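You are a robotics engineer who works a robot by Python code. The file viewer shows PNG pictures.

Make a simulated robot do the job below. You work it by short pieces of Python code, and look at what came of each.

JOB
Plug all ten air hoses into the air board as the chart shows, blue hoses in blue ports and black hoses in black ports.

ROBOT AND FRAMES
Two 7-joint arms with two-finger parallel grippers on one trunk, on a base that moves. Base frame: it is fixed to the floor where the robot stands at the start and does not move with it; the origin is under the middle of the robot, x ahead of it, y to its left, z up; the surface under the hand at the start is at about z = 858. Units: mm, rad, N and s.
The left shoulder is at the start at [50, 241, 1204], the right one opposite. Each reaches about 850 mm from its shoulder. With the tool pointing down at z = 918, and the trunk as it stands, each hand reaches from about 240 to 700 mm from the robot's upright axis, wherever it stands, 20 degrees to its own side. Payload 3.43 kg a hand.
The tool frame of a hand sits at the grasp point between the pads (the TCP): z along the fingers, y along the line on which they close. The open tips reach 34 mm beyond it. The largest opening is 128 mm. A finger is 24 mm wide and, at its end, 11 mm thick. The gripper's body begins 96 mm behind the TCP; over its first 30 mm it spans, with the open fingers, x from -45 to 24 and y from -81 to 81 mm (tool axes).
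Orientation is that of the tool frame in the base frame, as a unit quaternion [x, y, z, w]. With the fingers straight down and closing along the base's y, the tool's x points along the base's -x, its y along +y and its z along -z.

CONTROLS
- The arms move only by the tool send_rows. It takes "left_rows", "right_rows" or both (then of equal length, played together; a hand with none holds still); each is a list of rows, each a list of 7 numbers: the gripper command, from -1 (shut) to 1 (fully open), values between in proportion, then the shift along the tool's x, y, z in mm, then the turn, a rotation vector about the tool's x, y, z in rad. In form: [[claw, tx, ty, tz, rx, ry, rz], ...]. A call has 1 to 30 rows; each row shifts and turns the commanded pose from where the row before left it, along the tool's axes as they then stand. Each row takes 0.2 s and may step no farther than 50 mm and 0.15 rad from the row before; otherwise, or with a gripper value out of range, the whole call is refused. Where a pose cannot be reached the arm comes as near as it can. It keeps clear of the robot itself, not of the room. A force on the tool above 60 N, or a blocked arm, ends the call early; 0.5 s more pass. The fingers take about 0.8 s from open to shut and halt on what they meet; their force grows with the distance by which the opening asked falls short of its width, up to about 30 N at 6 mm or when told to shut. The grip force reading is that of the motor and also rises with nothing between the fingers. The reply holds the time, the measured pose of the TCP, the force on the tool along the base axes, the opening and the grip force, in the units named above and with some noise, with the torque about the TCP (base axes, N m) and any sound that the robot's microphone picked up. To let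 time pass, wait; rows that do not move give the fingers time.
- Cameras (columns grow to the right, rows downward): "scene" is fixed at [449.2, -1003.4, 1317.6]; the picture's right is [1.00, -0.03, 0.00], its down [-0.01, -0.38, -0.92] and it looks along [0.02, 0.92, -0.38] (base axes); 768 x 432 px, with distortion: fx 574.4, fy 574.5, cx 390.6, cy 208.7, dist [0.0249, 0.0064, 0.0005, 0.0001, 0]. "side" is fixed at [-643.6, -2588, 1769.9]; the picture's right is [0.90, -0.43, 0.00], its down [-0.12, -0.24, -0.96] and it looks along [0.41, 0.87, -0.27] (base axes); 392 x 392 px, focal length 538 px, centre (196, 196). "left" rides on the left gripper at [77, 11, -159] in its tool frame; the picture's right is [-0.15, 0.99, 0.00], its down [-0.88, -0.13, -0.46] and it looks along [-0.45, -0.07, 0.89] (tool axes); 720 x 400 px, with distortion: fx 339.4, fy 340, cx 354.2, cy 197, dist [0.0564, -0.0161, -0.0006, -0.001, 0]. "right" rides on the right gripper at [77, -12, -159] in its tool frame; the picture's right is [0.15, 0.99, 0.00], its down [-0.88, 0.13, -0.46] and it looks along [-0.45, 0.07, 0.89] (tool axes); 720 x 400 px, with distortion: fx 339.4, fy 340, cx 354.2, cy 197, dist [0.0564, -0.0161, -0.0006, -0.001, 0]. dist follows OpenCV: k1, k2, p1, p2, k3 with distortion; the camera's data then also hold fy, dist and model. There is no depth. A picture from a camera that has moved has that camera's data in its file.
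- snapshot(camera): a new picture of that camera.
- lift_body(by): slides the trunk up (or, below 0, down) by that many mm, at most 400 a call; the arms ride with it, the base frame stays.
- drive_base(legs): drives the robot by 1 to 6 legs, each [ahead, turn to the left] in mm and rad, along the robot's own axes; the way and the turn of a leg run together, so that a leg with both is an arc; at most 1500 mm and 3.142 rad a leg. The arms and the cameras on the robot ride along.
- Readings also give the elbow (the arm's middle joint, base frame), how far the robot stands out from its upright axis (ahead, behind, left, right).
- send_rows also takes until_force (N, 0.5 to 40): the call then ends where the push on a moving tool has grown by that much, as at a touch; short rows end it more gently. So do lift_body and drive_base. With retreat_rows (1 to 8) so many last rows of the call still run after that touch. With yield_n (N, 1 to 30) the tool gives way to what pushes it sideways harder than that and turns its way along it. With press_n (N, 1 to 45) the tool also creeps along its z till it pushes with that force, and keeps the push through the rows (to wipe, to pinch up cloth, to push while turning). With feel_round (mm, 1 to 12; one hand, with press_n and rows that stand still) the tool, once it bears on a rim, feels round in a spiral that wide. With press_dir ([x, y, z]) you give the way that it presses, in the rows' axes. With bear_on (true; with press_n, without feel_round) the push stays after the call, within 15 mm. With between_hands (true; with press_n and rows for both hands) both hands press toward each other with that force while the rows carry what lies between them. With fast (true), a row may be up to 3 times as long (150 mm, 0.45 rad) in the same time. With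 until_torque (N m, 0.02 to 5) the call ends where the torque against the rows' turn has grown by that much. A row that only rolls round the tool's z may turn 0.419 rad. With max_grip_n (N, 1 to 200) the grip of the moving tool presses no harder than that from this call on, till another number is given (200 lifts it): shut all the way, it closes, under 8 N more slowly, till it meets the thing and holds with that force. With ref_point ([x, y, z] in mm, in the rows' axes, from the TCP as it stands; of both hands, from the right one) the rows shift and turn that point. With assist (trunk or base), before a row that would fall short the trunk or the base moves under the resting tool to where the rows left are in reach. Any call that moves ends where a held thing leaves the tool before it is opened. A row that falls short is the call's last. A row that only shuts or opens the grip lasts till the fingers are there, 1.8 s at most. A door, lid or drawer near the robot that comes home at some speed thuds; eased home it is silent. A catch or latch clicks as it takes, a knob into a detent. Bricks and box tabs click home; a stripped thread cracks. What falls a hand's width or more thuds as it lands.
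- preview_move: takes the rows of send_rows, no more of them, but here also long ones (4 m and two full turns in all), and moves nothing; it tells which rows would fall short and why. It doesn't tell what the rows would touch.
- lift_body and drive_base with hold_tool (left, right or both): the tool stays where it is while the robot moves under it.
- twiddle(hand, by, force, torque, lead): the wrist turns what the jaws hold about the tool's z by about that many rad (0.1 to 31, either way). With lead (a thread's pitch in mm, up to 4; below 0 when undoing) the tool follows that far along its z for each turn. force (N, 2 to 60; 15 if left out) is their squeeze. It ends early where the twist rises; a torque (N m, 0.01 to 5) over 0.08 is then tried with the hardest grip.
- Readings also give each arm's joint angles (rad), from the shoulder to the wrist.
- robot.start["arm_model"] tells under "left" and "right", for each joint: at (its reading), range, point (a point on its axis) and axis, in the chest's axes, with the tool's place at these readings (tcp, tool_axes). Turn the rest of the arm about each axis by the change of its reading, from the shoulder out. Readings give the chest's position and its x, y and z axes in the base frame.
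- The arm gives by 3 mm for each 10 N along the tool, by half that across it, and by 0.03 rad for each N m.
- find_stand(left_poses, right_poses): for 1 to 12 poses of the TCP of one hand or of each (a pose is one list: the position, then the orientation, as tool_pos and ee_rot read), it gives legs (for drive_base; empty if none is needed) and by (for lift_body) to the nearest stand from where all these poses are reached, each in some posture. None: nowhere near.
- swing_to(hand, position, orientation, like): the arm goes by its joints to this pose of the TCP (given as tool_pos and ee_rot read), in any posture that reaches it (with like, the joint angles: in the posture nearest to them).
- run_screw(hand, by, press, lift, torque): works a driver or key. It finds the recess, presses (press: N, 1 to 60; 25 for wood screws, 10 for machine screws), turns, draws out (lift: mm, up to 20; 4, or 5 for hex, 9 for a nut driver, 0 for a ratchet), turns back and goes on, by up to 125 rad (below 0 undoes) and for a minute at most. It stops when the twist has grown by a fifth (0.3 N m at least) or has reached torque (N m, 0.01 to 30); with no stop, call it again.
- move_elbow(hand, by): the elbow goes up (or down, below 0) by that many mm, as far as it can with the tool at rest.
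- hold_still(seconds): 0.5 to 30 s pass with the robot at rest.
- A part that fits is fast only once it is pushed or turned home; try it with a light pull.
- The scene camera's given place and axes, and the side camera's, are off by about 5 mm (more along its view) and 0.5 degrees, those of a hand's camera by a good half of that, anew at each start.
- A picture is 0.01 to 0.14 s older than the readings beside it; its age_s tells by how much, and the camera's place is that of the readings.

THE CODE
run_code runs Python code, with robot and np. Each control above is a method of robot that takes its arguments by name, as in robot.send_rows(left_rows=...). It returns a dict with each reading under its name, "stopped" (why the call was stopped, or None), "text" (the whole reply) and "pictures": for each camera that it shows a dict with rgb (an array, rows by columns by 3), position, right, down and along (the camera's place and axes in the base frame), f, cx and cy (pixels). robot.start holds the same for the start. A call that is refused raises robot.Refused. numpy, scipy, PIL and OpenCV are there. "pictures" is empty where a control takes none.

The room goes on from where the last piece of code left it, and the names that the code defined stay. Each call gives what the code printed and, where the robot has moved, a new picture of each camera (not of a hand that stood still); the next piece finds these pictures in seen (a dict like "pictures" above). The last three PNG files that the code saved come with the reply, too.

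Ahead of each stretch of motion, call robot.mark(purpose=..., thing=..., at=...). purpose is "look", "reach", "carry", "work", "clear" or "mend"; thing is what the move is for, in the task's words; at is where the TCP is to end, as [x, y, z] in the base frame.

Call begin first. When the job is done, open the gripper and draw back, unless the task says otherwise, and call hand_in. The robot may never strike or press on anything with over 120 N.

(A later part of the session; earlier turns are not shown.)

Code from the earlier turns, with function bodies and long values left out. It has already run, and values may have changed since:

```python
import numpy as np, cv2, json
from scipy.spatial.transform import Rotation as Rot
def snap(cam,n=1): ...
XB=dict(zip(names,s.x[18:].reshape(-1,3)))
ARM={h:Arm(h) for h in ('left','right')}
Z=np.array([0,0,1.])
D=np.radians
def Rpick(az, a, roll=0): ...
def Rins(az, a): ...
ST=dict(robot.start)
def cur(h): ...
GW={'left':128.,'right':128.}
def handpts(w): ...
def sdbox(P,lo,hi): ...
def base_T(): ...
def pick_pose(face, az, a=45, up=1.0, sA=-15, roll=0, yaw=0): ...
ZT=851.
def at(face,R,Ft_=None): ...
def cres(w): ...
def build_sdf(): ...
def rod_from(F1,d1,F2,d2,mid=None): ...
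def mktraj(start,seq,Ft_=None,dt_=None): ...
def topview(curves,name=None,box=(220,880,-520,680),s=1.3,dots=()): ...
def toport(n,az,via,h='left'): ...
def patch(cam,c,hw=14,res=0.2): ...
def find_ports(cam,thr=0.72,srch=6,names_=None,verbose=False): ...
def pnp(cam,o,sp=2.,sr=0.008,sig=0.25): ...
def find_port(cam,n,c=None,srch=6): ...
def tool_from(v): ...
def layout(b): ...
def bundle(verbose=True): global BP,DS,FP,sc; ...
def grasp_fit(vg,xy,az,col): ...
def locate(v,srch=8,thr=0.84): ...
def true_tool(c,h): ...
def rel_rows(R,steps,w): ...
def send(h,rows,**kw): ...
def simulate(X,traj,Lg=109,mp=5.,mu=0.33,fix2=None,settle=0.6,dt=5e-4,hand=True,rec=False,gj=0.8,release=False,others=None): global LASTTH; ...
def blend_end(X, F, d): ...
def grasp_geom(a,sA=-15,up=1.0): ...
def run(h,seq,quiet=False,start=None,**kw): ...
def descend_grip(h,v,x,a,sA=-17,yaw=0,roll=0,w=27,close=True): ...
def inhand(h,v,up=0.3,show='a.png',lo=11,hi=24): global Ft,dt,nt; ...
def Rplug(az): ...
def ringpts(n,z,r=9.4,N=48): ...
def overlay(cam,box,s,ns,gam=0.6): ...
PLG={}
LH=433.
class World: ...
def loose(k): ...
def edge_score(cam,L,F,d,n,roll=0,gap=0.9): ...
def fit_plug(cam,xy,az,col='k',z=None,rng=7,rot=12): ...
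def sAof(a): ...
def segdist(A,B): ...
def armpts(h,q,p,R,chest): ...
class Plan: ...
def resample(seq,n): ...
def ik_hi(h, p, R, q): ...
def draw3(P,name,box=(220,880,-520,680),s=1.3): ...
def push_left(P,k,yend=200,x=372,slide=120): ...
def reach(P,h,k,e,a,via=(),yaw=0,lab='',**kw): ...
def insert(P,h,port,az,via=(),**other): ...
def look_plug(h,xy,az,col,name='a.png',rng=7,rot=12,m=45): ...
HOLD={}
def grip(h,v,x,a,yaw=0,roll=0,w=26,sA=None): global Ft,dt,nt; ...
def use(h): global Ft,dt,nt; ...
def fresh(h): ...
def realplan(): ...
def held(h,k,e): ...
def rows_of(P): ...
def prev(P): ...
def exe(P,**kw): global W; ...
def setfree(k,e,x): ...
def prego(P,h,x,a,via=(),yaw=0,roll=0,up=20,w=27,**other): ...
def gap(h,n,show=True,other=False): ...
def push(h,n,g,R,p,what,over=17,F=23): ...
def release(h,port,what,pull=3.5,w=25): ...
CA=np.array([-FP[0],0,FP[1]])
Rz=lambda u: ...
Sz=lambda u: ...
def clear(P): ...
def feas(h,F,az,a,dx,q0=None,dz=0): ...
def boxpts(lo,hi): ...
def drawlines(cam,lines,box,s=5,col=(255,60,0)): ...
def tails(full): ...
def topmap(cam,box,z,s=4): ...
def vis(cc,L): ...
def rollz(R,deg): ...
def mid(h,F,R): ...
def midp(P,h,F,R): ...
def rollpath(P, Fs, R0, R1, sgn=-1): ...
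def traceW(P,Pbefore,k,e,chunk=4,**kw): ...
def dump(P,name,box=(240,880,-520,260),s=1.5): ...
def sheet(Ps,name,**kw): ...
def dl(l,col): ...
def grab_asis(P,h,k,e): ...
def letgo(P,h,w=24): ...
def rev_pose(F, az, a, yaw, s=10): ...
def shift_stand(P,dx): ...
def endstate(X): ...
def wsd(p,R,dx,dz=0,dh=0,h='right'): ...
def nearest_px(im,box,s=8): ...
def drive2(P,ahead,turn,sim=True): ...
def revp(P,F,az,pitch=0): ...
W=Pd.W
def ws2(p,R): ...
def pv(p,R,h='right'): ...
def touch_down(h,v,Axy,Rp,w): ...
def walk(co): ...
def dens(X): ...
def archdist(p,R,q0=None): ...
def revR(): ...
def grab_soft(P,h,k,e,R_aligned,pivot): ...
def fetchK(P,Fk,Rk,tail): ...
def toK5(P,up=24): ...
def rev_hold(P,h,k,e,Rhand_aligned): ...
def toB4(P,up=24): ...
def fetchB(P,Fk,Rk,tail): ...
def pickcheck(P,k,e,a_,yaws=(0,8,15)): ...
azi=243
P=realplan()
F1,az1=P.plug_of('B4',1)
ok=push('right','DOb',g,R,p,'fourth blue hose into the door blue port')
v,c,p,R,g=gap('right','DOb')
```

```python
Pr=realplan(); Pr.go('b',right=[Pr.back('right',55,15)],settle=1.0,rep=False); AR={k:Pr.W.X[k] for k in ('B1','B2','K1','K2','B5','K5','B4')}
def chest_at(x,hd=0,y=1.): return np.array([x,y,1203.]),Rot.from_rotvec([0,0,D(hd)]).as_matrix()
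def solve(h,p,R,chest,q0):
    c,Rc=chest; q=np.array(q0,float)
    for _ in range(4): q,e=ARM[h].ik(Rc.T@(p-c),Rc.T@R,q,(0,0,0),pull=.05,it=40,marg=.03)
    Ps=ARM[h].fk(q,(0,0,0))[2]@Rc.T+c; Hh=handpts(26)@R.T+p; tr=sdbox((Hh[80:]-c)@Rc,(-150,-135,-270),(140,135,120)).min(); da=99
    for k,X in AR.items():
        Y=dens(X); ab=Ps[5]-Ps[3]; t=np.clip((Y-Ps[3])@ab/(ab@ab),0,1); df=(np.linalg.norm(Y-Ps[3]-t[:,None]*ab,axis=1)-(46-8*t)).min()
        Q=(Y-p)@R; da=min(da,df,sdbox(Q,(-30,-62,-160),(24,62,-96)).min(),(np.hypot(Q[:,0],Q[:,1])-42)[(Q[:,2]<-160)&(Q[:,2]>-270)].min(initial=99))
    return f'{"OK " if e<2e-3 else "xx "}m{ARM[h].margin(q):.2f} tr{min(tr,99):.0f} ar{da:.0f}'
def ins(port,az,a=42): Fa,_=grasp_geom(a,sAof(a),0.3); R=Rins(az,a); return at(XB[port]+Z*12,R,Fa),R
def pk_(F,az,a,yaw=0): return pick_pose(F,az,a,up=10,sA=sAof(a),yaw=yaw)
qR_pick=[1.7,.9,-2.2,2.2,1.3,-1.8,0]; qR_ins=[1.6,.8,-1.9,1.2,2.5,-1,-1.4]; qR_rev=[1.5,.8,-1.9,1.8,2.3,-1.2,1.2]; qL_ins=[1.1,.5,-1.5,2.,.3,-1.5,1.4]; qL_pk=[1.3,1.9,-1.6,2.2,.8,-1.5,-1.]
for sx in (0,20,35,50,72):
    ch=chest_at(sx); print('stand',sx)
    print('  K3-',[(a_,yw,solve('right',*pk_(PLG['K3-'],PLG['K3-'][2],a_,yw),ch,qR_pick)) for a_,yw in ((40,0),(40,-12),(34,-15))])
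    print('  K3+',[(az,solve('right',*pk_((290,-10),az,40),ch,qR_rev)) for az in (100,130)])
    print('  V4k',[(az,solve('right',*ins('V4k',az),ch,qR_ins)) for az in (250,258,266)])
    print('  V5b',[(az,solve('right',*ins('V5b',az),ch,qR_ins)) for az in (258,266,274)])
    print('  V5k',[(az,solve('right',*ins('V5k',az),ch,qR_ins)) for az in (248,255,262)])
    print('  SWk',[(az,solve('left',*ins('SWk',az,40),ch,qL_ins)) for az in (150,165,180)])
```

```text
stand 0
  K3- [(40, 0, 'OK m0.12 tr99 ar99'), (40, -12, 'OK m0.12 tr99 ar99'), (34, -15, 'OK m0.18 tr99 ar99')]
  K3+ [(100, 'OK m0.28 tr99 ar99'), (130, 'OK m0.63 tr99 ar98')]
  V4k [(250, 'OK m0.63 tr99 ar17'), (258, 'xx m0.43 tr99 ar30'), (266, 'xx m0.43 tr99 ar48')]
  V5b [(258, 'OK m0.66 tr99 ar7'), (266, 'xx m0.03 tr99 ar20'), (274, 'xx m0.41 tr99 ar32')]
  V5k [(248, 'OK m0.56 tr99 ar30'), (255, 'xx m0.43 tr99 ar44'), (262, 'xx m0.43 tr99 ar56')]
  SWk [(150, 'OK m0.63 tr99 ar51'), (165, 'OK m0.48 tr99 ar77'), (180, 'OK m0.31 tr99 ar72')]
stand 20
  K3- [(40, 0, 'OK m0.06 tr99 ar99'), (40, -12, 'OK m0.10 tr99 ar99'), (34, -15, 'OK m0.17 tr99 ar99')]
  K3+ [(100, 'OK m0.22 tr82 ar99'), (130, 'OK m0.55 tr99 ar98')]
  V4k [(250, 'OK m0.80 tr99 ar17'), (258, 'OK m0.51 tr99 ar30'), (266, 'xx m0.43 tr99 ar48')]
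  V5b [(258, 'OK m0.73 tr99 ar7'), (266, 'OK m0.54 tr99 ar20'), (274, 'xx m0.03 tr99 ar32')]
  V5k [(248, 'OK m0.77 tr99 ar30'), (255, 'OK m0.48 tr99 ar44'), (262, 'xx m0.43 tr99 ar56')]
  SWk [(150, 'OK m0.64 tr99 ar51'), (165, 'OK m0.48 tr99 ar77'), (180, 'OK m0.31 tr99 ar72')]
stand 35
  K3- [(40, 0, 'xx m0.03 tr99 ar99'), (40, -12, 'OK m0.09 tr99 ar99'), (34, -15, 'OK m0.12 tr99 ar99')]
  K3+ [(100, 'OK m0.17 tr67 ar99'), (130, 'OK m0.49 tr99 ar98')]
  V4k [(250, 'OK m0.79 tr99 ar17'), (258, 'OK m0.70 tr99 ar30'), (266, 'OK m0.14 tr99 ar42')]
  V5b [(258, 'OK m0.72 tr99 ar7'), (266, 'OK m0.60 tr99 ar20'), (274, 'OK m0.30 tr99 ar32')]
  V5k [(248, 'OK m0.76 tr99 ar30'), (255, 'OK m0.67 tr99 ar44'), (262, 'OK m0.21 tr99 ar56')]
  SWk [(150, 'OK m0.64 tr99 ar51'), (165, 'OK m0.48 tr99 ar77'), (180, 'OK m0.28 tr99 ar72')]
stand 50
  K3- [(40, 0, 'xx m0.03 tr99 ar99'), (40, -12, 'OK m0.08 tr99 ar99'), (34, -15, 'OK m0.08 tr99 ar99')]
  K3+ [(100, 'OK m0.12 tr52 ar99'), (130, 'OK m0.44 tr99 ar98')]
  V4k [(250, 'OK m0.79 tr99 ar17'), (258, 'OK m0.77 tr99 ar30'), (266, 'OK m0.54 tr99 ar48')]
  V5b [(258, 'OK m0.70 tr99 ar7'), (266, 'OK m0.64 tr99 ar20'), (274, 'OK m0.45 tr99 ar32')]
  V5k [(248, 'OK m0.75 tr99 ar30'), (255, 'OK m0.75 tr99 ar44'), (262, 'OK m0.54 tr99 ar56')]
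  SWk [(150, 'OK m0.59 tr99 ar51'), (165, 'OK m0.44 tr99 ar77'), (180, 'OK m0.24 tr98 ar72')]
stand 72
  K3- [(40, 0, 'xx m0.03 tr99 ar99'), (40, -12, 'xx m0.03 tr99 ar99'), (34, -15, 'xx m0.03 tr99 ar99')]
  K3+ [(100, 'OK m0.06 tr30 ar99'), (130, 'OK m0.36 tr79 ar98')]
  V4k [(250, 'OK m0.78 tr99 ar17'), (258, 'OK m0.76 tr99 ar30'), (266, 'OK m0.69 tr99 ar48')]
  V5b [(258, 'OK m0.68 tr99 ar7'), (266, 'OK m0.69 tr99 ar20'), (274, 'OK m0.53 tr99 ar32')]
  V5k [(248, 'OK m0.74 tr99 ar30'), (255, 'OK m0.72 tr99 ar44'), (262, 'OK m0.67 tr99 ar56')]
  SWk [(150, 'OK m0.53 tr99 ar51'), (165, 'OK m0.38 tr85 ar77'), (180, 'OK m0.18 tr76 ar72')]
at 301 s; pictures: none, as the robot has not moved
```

```python
for k in AR: W.X[k]=AR[k].copy()
P=realplan(); pb,Rb,_=P.back('right',55,20)
P.go('off',right=[(pb,Rb,26),((500,-375,1000),Rpick(262,0),26),((455,-395,965),Rpick(266,30),26)]); Poff=P.copy()
drive2(P,-70,-0.157); S30=P.copy()
reach(P,'right','K3',1,36,yaw=-12); F1,az1=P.plug_of('K3',1); T1=P.copy()
P.go('to DOk',blend=40,right=[P.tilt('right',F1+Z*40+[8,0,0],258,5),P.tilt('right',(400,-440,950),256,45),P.up('right',(510,-360,975),250),P.up('right',(552,-320,945),248),P.up('right',XB['DOk']+Z*24,248),P.up('right',XB['DOk'],248)]); P.seat('right','DOk'); T2=P.copy()
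F0,az0=P.plug_of('K3',0); pp,Rp=P.grasp_pose('K3',0,42); pb,Rb,_=P.back('right',55,30)
Fs=[((470,-370,1040),.25),((400,-250,1060),.65),((345,-110,980),1)]
reach(P,'right','K3',0,42,via=[(pb,Rb,26)]+[(np.array(F,float),R,26) for F,R in rollpath(P,Fs,Rb,Rp,+1)]); T3=P.copy()
Fs=[(F0+[5,-5,45],0.0),((380,-130,1000),.12),((470,-330,1080),.45),((620,-400,1060),.75),((695,-270,1010),.97),((693,-160,950),1)]
P.go('to V4k',blend=40,right=[midp(P,'right',F,R_) for F,R_ in rollpath(P,Fs,Rp,Rins(258,42))]+[P.up('right',XB['V4k']+Z*24,258),P.up('right',XB['V4k'],258)]); P.seat('right','V4k'); T4=P.copy()
P.go('b',right=[P.back('right',60,20)],settle=1.5); T5=P.copy()
sheet([T2,T3,T4,T5],'a.png'); draw3(T5,'b.png')
```

```text
[off] 16 rows right: err 0.000 marg 0.07 q [ 1.53  1.45 -1.67  2.31  1.23 -1.94 -0.52] arms 372 {}
   
   
drive -> [  29.19   -3.61 1204.5 ] {'left': array([258.05, 589.25, 949.68]), 'right': array([ 318.85, -451.3 ,  965.  ])} {}
[reach K3-] 5 rows right: err 0.000 marg 0.08 q [ 1.35  1.36 -1.88  2.36  0.97 -1.85 -0.28] arms 372 {}
   
[to DOk] 17 rows right: err 0.000 marg 0.13 q [ 1.3   1.26 -1.65  1.38  2.58 -0.96 -1.57] arms 372 {}
   K3: moved 320 hand 0 tens 5 free+ (array([277., -41., 859.]), 121, 4)
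[reach K3+] 27 rows right: err 0.000 marg 0.26 q [ 1.51  0.85 -2.03  2.12  2.   -0.75  1.92] arms 368 {}
   
[to V4k] 29 rows right: err 0.325 marg 0.12 q [ 1.21  0.45 -1.02  0.65  1.89 -1.3  -1.37] arms 367 {}
   K3: moved 529 hand 17 tens 3 twist -264
[b] 5 rows right: err 0.000 marg 0.63 q [ 1.35  0.6  -1.21  0.75  2.08 -1.35 -1.33] arms 372 {}
   K3: moved 23 hand 2 tens 0 twist -273
at 301 s; pictures: a.png, b.png
```

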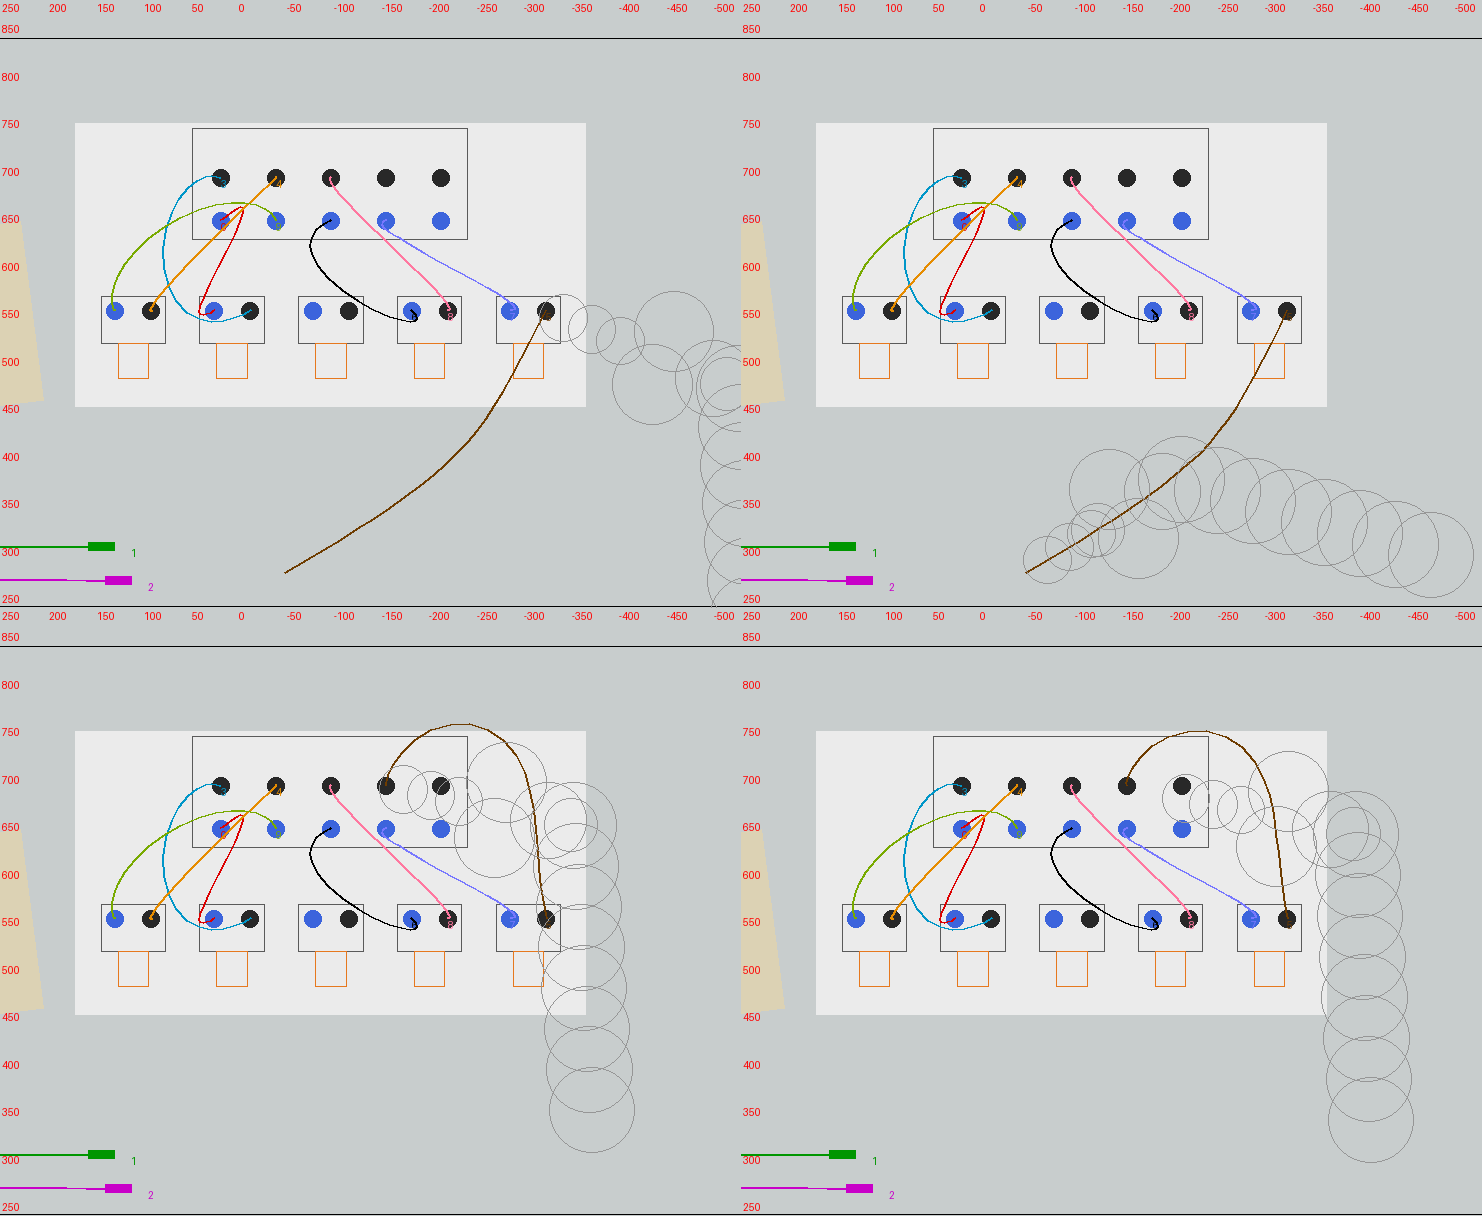

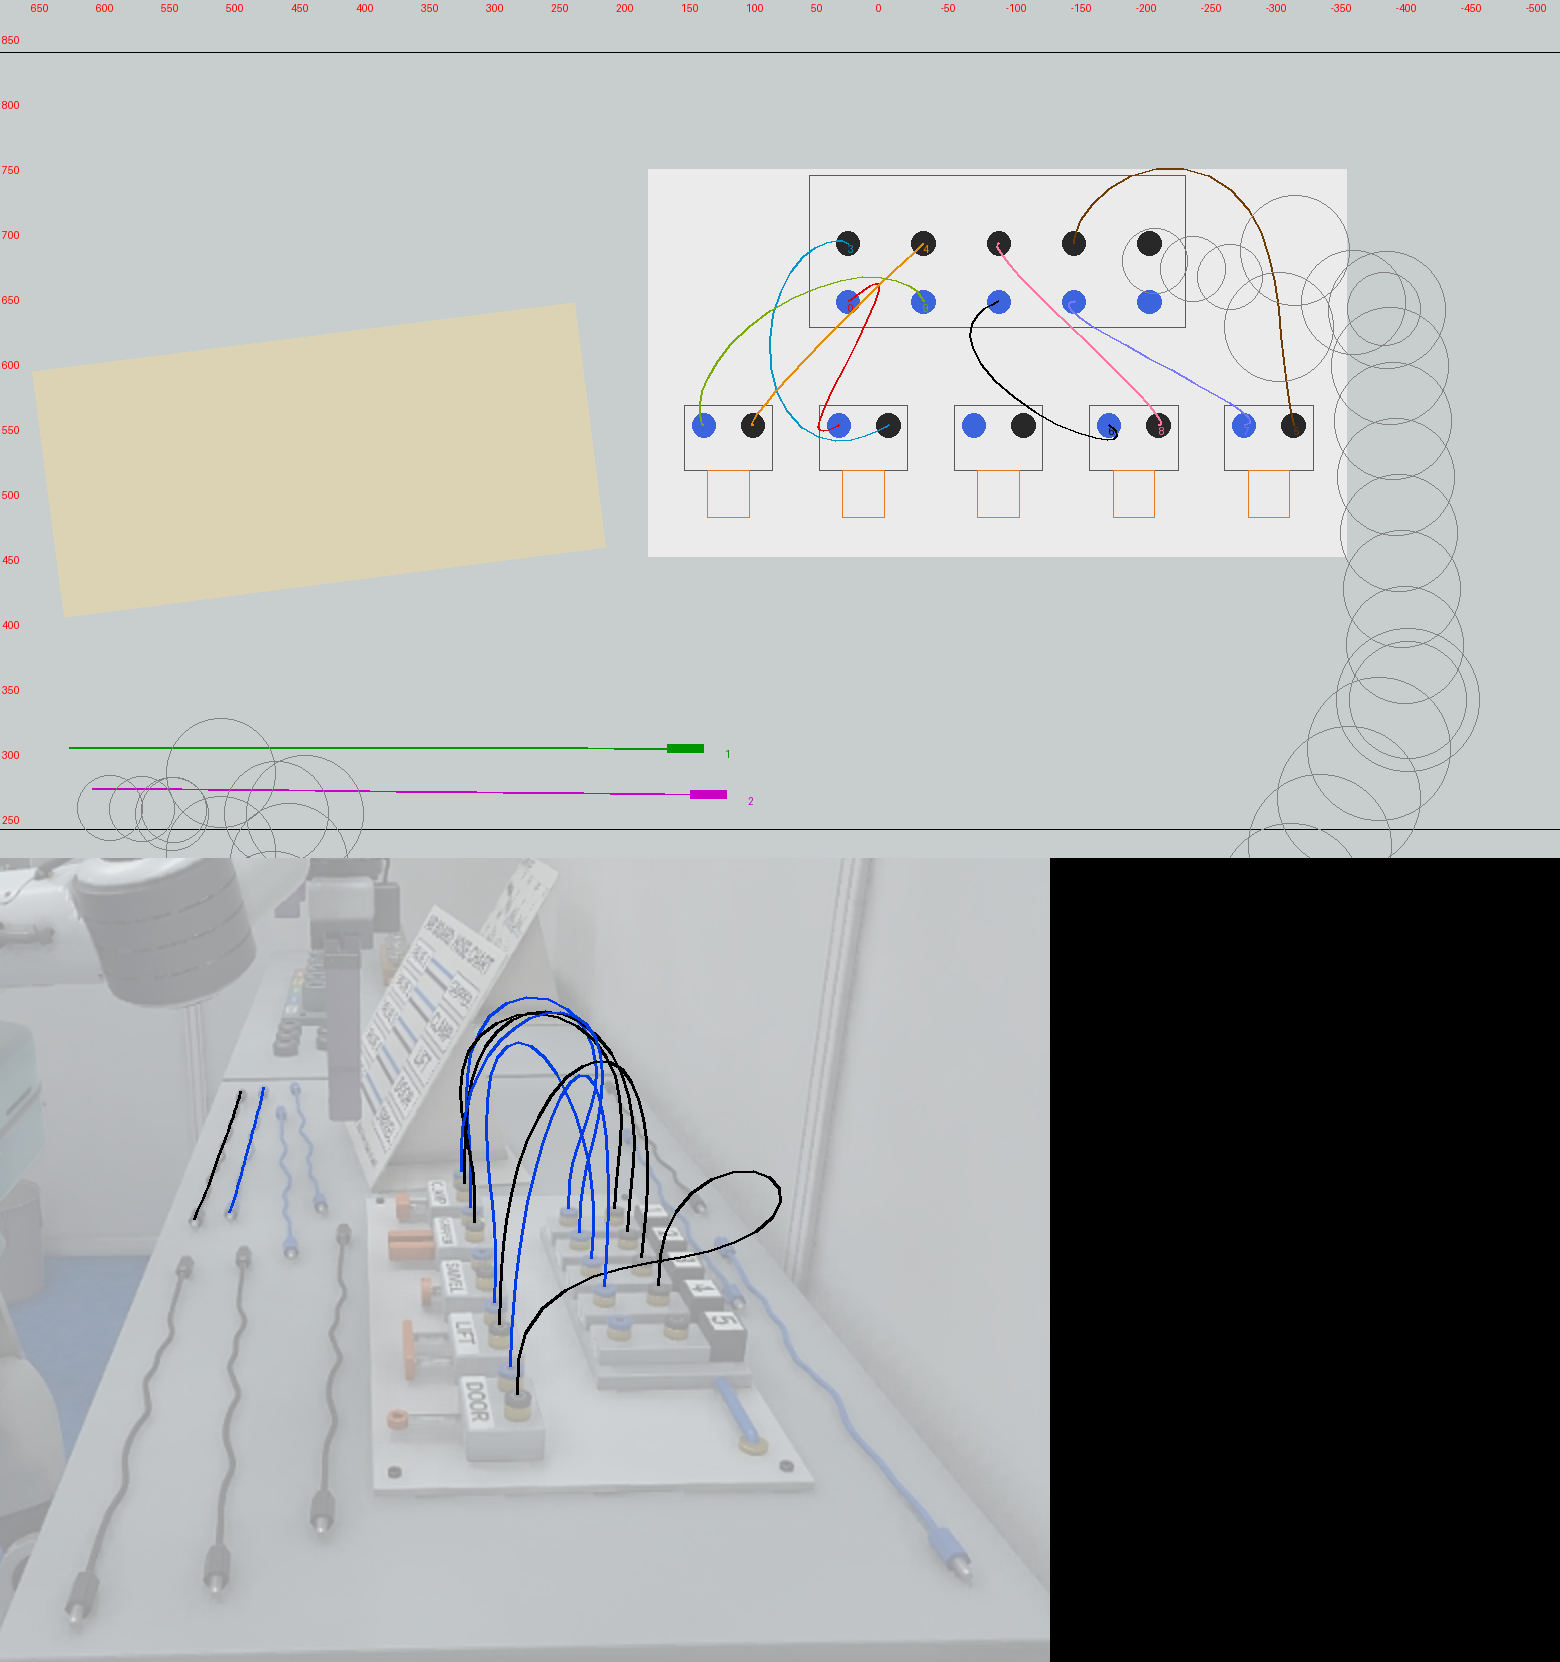

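```python
P=realplan(); pb,Rb,_=P.back('right',50,20); a=40
Rp=Rpick(PLG['K3+'][2]+8,a); Rpre=Rpick(PLG['K3+'][2]+8+9,a)
Fs=[((485,-345,1010),.3),((440,-230,1020),.7),((400,-70,965),1)]
P.go('off',right=[(pb,Rb,26)]+[(np.array(F,float),R,26) for F,R in rollpath(P,Fs,Rb,Rpre,+1)]); Poff=P.copy()
drive2(P,-64,-0.157); S35=P.copy()
reach(P,'right','K3',0,a,yaw=8); T1=P.copy(); F0,az0=P.plug_of('K3',0)
def arcK3(P,pts,tailpts):
    wp=[midp(P,'right',F,Rpick(az,a-pt)) for F,az,pt in pts]; R0=wp[-1][1]
    wp+=[midp(P,'right',F,R_) for F,R_ in rollpath(P,tailpts,R0,Rins(260,a))]
    P.go('to V4k',blend=50,right=wp+[P.up('right',XB['V4k']+Z*24,260)])
outs=[]
for nm,pts,tl in (('a',[(F0+[6,0,45],98,0),((385,-60,1040),85,0),((490,-190,1150),72,5)],[((600,-300,1130),.3),((690,-300,1050),.65),((695,-210,985),.93),((693,-152,945),1)]),
                  ('b',[(F0+[6,0,45],98,0),((385,-60,1040),80,0),((490,-200,1150),58,0),((620,-320,1100),50,0)],[((700,-320,1030),.3),((705,-250,1000),.65),((695,-190,975),.93),((693,-150,945),1)])):
    P=T1.copy(); P.kw=dict(mu=.38); arcK3(P,pts,tl)
    for mu in (.4,.25): tr,Wt=traceW(P,T1,'K3',1,chunk=3,mu=mu); print(mu,[tuple(int(v) for v in t[[0,1]]) for t in tr],endstate(Wt.X['K3']))
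    outs.append(P)
sheet(outs,'a.png')
```

```text
[off] 24 rows right: err 0.000 marg 0.13 q [ 1.37  1.26 -1.59  2.38  1.83 -0.91  2.39] arms 372 {}
   
   
drive -> [  35.16   -3.14 1204.5 ] {'left': array([264.03, 589.72, 949.68]), 'right': array([ 321.32, -121.23,  965.  ])} {'r-act': 58}
[reach K3+] 7 rows right: err 0.000 marg 0.08 q [ 0.87  0.84 -1.44  2.37  1.15 -0.94  2.85] arms 303 {}
   
[to V4k] 38 rows right: err 0.133 marg 0.09 q [ 1.37  0.51 -1.47  0.67  2.34 -1.23 -1.45] arms 299 {}
   K3: moved 584 hand 3 tens 7 free- (array([ 514., -445.,  859.]), -148, 4)
0.4 [(278, -469), (276, -469), (264, -465), (268, -461), (298, -446), (352, -435), (410, -435), (451, -434), (490, -434), (506, -435), (507, -436), (509, -442), (511, -445)] (array([ 511., -445.,  858.]), -148, 3)
0.25 [(278, -468), (275, -469), (264, -464), (271, -454), (304, -439), (363, -430), (424, -433), (464, -434), (507, -436), (530, -439), (531, -441), (534, -446), (535, -448)] (array([ 535., -448.,  859.]), -148, 4)
[to V4k] 44 rows right: err 0.000 marg 0.03 q [ 1.41  0.51 -1.57  0.67  2.42 -1.21 -1.48] arms 299 {}
   K3: moved 574 hand 9 tens 7 free- (array([ 500., -461.,  857.]), -142, 1)
0.4 [(278, -469), (277, -469), (265, -466), (263, -465), (263, -465), (294, -459), (331, -455), (378, -455), (409, -457), (443, -458), (472, -457), (488, -456), (491, -457), (495, -458), (497, -458)] (array([ 497., -458.,  857.]), -143, 1)
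0.25 [(278, -468), (275, -469), (265, -465), (262, -463), (262, -463), (299, -454), (340, -452), (388, -455), (421, -460), (458, -464), (495, -465), (517, -465), (520, -466), (524, -471), (525, -473)] (array([ 525., -473.,  858.]), -138, 1)
at 301 s; pictures: a.png
```

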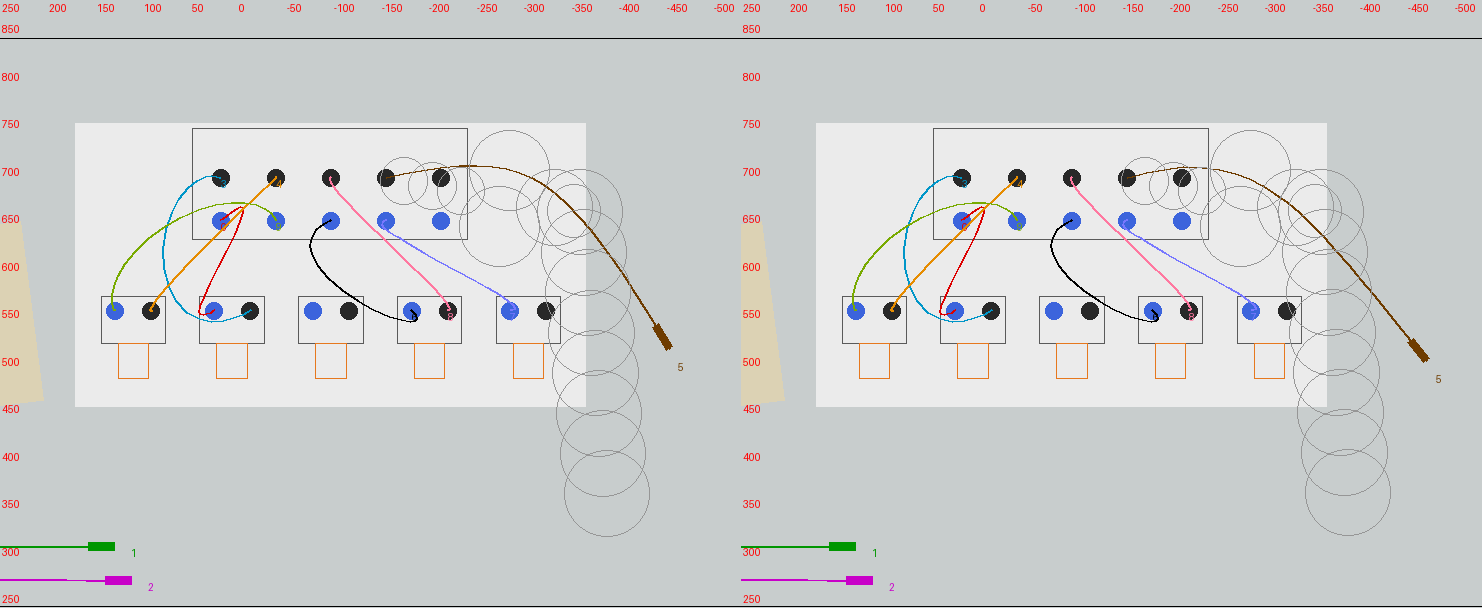

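```python
import time, inspect, types
names=[k for k,v in globals().items() if isinstance(v,types.FunctionType)]
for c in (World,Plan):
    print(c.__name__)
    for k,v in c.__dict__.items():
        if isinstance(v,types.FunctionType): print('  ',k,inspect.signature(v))
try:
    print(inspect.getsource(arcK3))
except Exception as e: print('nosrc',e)
print({k:np.round(v,1).tolist() for k,v in XB.items()})
print({k:np.round(v,1).tolist() for k,v in PLG.items()})
s=snap('scene',3)
from PIL import Image
Image.fromarray(s['rgb'].astype(np.uint8)).resize((1536,864),Image.BICUBIC).save('a.png')
s2=snap('side',3)
Image.fromarray(s2['rgb'].astype(np.uint8)).resize((784,784),Image.BICUBIC).save('b.png')
```

```text
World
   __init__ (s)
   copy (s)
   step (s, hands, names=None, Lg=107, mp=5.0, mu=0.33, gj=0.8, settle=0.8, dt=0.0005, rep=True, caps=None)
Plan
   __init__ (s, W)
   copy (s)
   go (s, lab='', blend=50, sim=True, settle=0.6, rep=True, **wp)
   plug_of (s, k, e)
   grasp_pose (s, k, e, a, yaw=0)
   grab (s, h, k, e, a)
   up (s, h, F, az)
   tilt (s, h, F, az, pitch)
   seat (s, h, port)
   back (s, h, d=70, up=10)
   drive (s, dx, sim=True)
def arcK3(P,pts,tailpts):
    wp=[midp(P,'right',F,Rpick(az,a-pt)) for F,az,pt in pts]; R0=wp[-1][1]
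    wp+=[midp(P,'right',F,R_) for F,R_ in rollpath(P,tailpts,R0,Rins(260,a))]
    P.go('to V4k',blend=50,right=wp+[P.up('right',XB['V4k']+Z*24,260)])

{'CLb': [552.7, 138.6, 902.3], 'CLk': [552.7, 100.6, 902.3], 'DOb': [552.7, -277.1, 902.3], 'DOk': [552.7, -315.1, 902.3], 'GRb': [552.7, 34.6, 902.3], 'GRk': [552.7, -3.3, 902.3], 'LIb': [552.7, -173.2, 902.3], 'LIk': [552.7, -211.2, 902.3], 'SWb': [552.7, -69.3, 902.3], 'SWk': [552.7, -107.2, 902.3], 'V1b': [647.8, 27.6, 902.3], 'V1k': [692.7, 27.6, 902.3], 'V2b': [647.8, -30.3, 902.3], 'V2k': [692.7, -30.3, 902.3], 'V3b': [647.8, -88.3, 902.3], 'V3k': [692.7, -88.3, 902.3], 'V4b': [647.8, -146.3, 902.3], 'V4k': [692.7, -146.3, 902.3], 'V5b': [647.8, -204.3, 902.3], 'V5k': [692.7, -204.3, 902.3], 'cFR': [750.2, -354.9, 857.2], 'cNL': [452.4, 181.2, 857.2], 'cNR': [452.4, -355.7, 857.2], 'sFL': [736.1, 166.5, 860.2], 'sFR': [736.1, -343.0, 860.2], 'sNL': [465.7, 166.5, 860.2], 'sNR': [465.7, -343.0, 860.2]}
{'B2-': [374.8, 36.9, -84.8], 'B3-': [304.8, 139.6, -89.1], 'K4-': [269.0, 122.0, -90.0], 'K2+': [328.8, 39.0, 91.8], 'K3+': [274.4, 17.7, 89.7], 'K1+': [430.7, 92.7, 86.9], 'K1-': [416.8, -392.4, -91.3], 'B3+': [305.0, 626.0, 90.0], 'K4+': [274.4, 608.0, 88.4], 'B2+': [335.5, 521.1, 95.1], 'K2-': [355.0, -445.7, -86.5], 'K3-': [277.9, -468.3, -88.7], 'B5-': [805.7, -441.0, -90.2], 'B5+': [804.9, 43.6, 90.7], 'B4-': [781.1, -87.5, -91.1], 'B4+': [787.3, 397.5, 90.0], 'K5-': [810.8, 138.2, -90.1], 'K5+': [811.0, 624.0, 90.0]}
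at 301 s; pictures: a.png, b.png
```

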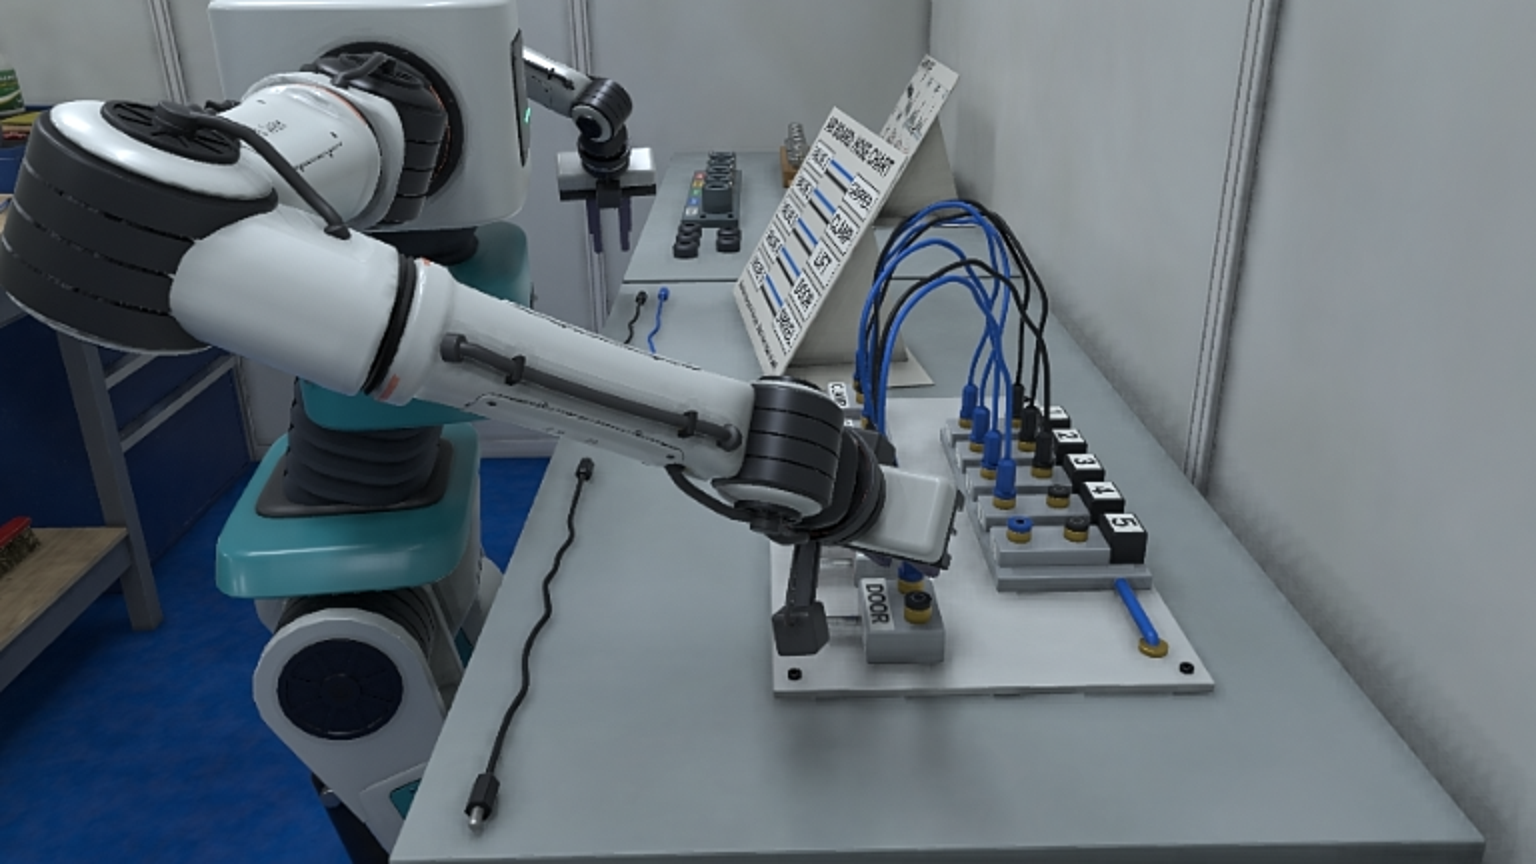

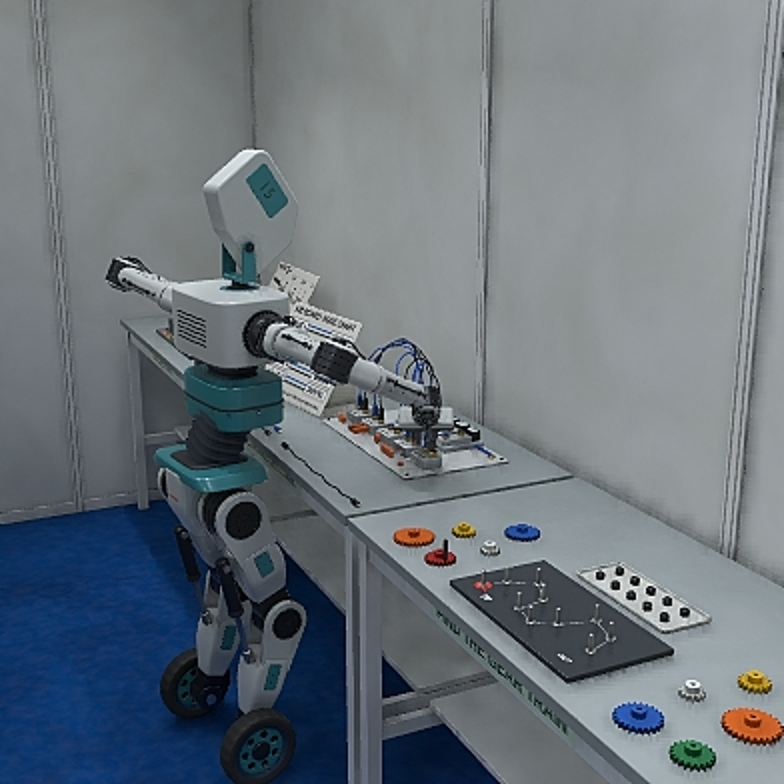

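```python
import linecache
# find the code of Plan.go / World.step in earlier pieces
for f in (Plan.go,World.step,World.__init__,fit_plug,rollpath):
    co=f.__code__; print(co.co_filename,co.co_firstlineno)
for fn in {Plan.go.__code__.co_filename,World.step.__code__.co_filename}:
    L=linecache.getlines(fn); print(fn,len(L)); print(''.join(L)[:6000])
print(W.end, W.Th, GW, HOLD, CA, ZT, LH)
print({k:v for k,v in ST.items() if k not in('text',)})
```

```text
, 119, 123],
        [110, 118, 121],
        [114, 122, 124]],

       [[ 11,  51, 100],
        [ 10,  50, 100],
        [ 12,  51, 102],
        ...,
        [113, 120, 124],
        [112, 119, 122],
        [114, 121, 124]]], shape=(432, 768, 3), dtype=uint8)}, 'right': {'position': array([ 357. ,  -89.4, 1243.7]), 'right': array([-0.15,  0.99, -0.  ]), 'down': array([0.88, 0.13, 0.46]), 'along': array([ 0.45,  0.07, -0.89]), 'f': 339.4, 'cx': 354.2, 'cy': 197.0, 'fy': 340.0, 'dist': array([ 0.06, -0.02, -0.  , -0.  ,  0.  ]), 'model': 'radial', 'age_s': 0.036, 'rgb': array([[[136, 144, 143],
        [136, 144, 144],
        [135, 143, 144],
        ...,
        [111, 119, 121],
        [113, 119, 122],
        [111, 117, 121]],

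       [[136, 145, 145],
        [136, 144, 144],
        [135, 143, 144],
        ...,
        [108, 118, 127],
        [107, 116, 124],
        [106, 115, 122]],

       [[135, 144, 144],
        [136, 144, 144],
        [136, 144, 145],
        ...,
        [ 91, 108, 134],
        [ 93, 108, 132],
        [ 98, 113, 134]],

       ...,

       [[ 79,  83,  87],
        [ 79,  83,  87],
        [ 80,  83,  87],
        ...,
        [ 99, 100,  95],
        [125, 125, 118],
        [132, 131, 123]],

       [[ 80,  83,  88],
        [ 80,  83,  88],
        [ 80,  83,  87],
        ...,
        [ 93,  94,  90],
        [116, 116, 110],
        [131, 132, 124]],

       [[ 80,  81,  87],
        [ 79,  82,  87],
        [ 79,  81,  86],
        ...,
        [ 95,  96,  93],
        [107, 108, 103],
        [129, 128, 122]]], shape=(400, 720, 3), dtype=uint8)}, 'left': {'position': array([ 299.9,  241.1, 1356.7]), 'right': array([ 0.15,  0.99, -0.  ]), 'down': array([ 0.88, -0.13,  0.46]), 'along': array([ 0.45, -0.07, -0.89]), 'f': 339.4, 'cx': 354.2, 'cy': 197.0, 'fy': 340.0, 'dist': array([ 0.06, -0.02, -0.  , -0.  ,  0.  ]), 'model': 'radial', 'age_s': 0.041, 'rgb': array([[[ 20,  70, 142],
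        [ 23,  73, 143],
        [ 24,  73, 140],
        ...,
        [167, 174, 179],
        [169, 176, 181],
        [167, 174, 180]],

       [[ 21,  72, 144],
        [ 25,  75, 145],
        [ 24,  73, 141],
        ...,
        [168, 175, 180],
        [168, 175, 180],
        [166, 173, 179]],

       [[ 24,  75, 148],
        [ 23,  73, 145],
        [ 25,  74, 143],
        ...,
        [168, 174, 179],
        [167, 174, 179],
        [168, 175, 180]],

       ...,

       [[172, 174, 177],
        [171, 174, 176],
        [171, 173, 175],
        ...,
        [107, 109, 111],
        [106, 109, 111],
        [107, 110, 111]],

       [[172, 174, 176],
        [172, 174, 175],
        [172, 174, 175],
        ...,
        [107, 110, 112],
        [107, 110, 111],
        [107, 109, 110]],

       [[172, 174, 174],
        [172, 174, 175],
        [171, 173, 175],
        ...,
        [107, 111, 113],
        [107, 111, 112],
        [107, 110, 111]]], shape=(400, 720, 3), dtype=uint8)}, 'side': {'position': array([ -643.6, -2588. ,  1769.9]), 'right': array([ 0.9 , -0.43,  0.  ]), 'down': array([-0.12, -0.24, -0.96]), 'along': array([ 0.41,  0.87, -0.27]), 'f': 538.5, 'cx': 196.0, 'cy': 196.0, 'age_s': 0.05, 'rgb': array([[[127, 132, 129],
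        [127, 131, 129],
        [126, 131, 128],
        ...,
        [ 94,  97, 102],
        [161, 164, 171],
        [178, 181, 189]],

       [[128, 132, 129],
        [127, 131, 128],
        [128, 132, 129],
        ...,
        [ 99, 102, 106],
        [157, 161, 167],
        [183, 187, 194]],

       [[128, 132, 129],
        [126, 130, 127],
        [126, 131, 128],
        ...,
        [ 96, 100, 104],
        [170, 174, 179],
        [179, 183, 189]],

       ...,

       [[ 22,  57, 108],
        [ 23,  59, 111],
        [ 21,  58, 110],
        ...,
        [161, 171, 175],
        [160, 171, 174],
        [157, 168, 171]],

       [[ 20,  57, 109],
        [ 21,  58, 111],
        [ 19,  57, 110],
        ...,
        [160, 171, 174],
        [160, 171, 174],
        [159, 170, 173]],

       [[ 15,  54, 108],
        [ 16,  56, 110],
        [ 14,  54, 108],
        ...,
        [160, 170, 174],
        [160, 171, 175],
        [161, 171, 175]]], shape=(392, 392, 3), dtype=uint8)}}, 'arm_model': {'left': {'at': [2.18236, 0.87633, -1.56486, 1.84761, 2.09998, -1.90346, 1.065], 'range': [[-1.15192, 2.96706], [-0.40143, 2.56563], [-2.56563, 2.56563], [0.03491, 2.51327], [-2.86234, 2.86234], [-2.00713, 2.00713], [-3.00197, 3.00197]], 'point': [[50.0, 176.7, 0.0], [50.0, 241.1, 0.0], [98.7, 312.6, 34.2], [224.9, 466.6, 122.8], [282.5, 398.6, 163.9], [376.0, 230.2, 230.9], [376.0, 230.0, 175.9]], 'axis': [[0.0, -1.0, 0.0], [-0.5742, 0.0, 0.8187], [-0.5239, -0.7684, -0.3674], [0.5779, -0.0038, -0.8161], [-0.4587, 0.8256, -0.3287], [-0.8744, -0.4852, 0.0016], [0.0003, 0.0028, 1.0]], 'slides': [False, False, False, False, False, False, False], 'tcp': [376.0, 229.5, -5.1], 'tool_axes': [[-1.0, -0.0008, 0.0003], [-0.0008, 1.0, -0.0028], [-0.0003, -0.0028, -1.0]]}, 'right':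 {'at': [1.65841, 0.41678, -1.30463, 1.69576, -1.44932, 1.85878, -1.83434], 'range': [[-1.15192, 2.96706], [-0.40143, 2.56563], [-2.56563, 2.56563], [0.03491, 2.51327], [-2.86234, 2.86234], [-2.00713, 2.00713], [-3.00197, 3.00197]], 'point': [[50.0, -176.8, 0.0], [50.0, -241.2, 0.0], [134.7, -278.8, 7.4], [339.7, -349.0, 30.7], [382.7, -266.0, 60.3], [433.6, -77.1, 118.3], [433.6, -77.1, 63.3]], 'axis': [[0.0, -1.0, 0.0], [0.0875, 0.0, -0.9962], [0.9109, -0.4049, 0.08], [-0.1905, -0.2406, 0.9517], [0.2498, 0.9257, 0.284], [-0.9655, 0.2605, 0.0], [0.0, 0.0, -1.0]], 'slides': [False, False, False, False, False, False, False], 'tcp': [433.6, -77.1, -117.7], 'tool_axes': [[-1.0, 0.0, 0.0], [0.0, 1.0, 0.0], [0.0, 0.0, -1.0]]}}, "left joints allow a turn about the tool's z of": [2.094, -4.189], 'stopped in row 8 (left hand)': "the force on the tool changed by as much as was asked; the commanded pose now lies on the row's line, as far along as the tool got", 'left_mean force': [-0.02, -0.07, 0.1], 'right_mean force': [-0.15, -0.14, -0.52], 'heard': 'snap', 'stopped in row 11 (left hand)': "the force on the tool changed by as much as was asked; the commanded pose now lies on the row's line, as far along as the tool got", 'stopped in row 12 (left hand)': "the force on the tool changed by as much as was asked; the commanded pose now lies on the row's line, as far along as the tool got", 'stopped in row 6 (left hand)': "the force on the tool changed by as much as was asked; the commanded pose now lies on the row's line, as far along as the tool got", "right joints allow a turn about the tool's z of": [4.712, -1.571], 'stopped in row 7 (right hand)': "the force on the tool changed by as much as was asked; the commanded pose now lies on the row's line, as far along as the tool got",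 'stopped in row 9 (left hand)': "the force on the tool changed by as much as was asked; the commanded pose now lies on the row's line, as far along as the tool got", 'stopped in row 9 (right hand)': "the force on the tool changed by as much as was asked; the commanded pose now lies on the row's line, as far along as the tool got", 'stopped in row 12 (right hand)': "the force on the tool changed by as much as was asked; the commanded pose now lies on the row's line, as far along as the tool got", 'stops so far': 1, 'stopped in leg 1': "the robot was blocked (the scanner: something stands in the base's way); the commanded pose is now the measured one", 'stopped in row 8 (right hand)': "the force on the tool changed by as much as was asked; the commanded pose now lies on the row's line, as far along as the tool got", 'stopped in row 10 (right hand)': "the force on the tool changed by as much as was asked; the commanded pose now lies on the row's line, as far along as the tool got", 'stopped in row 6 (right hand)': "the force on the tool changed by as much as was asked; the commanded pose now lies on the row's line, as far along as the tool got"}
at 301 s; pictures: none, as the robot has not moved
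```

```python
fn=Plan.go.__code__.co_filename; L=linecache.getlines(fn); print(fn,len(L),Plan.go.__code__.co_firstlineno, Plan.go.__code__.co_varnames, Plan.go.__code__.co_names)
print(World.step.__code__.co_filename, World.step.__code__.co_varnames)
print({k:[e if not isinstance(e,tuple) else e[0] for e in v] for k,v in W.end.items()}, GW, CA, ZT, LH)
for h in ARM: print(h,cur(h)[0],ST[h+'_joint angles'])
print(base_T())
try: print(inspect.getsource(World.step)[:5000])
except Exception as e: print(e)
```

```text
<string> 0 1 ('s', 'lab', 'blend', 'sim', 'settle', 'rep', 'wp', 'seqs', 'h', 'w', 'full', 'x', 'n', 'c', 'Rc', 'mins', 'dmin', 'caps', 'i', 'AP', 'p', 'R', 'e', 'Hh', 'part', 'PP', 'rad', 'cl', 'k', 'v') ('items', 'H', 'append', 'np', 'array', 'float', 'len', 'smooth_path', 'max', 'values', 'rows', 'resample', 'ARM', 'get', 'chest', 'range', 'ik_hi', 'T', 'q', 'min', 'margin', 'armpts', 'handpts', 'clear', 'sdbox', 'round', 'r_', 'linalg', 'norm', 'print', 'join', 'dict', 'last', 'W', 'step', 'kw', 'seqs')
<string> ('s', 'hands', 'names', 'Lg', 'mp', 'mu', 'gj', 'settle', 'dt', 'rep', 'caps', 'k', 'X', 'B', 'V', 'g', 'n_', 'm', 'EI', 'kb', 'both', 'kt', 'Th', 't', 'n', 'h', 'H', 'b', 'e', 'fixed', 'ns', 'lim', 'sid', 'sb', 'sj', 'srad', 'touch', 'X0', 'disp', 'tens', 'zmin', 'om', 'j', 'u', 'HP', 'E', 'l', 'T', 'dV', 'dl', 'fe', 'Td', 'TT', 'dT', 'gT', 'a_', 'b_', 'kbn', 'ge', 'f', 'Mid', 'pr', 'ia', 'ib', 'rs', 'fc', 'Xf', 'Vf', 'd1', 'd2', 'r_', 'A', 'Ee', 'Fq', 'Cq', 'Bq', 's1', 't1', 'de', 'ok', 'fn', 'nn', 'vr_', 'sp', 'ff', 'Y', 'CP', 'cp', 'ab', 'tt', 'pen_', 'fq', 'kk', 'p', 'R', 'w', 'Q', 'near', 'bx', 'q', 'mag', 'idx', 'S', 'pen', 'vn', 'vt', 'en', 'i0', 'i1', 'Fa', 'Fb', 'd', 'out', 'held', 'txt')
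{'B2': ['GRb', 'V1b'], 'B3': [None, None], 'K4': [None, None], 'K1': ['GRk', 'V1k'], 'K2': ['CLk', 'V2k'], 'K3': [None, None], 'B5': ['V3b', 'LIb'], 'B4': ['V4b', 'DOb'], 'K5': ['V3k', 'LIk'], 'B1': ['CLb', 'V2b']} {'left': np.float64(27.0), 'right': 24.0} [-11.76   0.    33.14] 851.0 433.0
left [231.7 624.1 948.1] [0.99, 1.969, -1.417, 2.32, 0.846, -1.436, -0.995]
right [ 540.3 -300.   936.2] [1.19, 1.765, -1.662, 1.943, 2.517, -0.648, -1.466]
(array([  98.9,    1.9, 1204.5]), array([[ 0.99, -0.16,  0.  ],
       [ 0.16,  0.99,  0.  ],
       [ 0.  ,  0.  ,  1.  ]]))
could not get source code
at 301 s; pictures: none, as the robot has not moved
```

```python
np.set_printoptions(precision=2,suppress=True,linewidth=200)
t0=time.time()
a=40
Pa=realplan(); Pa.kw=dict(mu=.38)
pp,Rp=pick_pose(PLG['K3-'][:2],PLG['K3-'][2],a,up=0,sA=sAof(a),yaw=9)
Pa.go('retreat',right=[Pa.back('right',50,20),(np.array([440,-400,990.]),Rpick(265,0),27),(np.array([370,-410,950.]),Rp,27)])
drive2(Pa,-70,-0.157)
reach(Pa,'right','K3',1,a)
print(time.time()-t0)
Pb=Pa.copy()
F0,az0=Pb.plug_of('K3',1)
Pb.go('to V4k',right=[Pb.tilt('right',F0+[5,5,40],az0,5),Pb.tilt('right',(480,-480,960),268,50),Pb.up('right',(660,-400,1000),258),Pb.up('right',(693,-200,965),258),Pb.up('right',XB['V4k']+Z*24,258)])
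Pb.go('in',right=[Pb.up('right',XB['V4k'],258)],rep=False,settle=.2); Pb.seat('right','V4k')
Pc=Pb.copy(); Pc.go('back',right=[Pc.back('right',50,42)])
print(Pc.plug_of('K3',0),time.time()-t0)
sheet([Pa,Pc],'a.png')
```

```text
[retreat] 17 rows right: err 0.162 marg 0.03 q [-1.12  1.69  0.68  2.48  0.98 -1.92 -0.5 ] arms 372 {}
   
   
drive -> [  29.19   -3.61 1204.5 ] {'left': array([258.05, 589.25, 949.68]), 'right': array([ 232.55, -452.83,  950.  ])} {}
[reach K3-] 5 rows right: err 0.145 marg 0.03 q [-1.02  2.26  0.21  2.45  1.01 -1.44  0.  ] arms 372 {}
   
5.571613788604736
[to V4k] 21 rows right: err 0.314 marg 0.03 q [-1.12  2.5   0.71  1.38  2.83 -0.66 -1.34] arms 372 {}
   K3: moved 530 hand 0 tens 6 free+ (array([ 378., -199.,  857.]), 141, -3)
[back] 5 rows right: err 0.340 marg 0.03 q [-1.12  2.42  0.78  1.28  2.83 -0.84 -1.39] arms 372 {}
   K3: moved 19 hand 21 tens 3 free+ (array([ 379., -205.,  857.]), 143, 0)
(array([ 379.06, -204.57,  857.25]), np.float64(143.17379240265754)) 11.821916341781616
at 301 s; pictures: a.png
```

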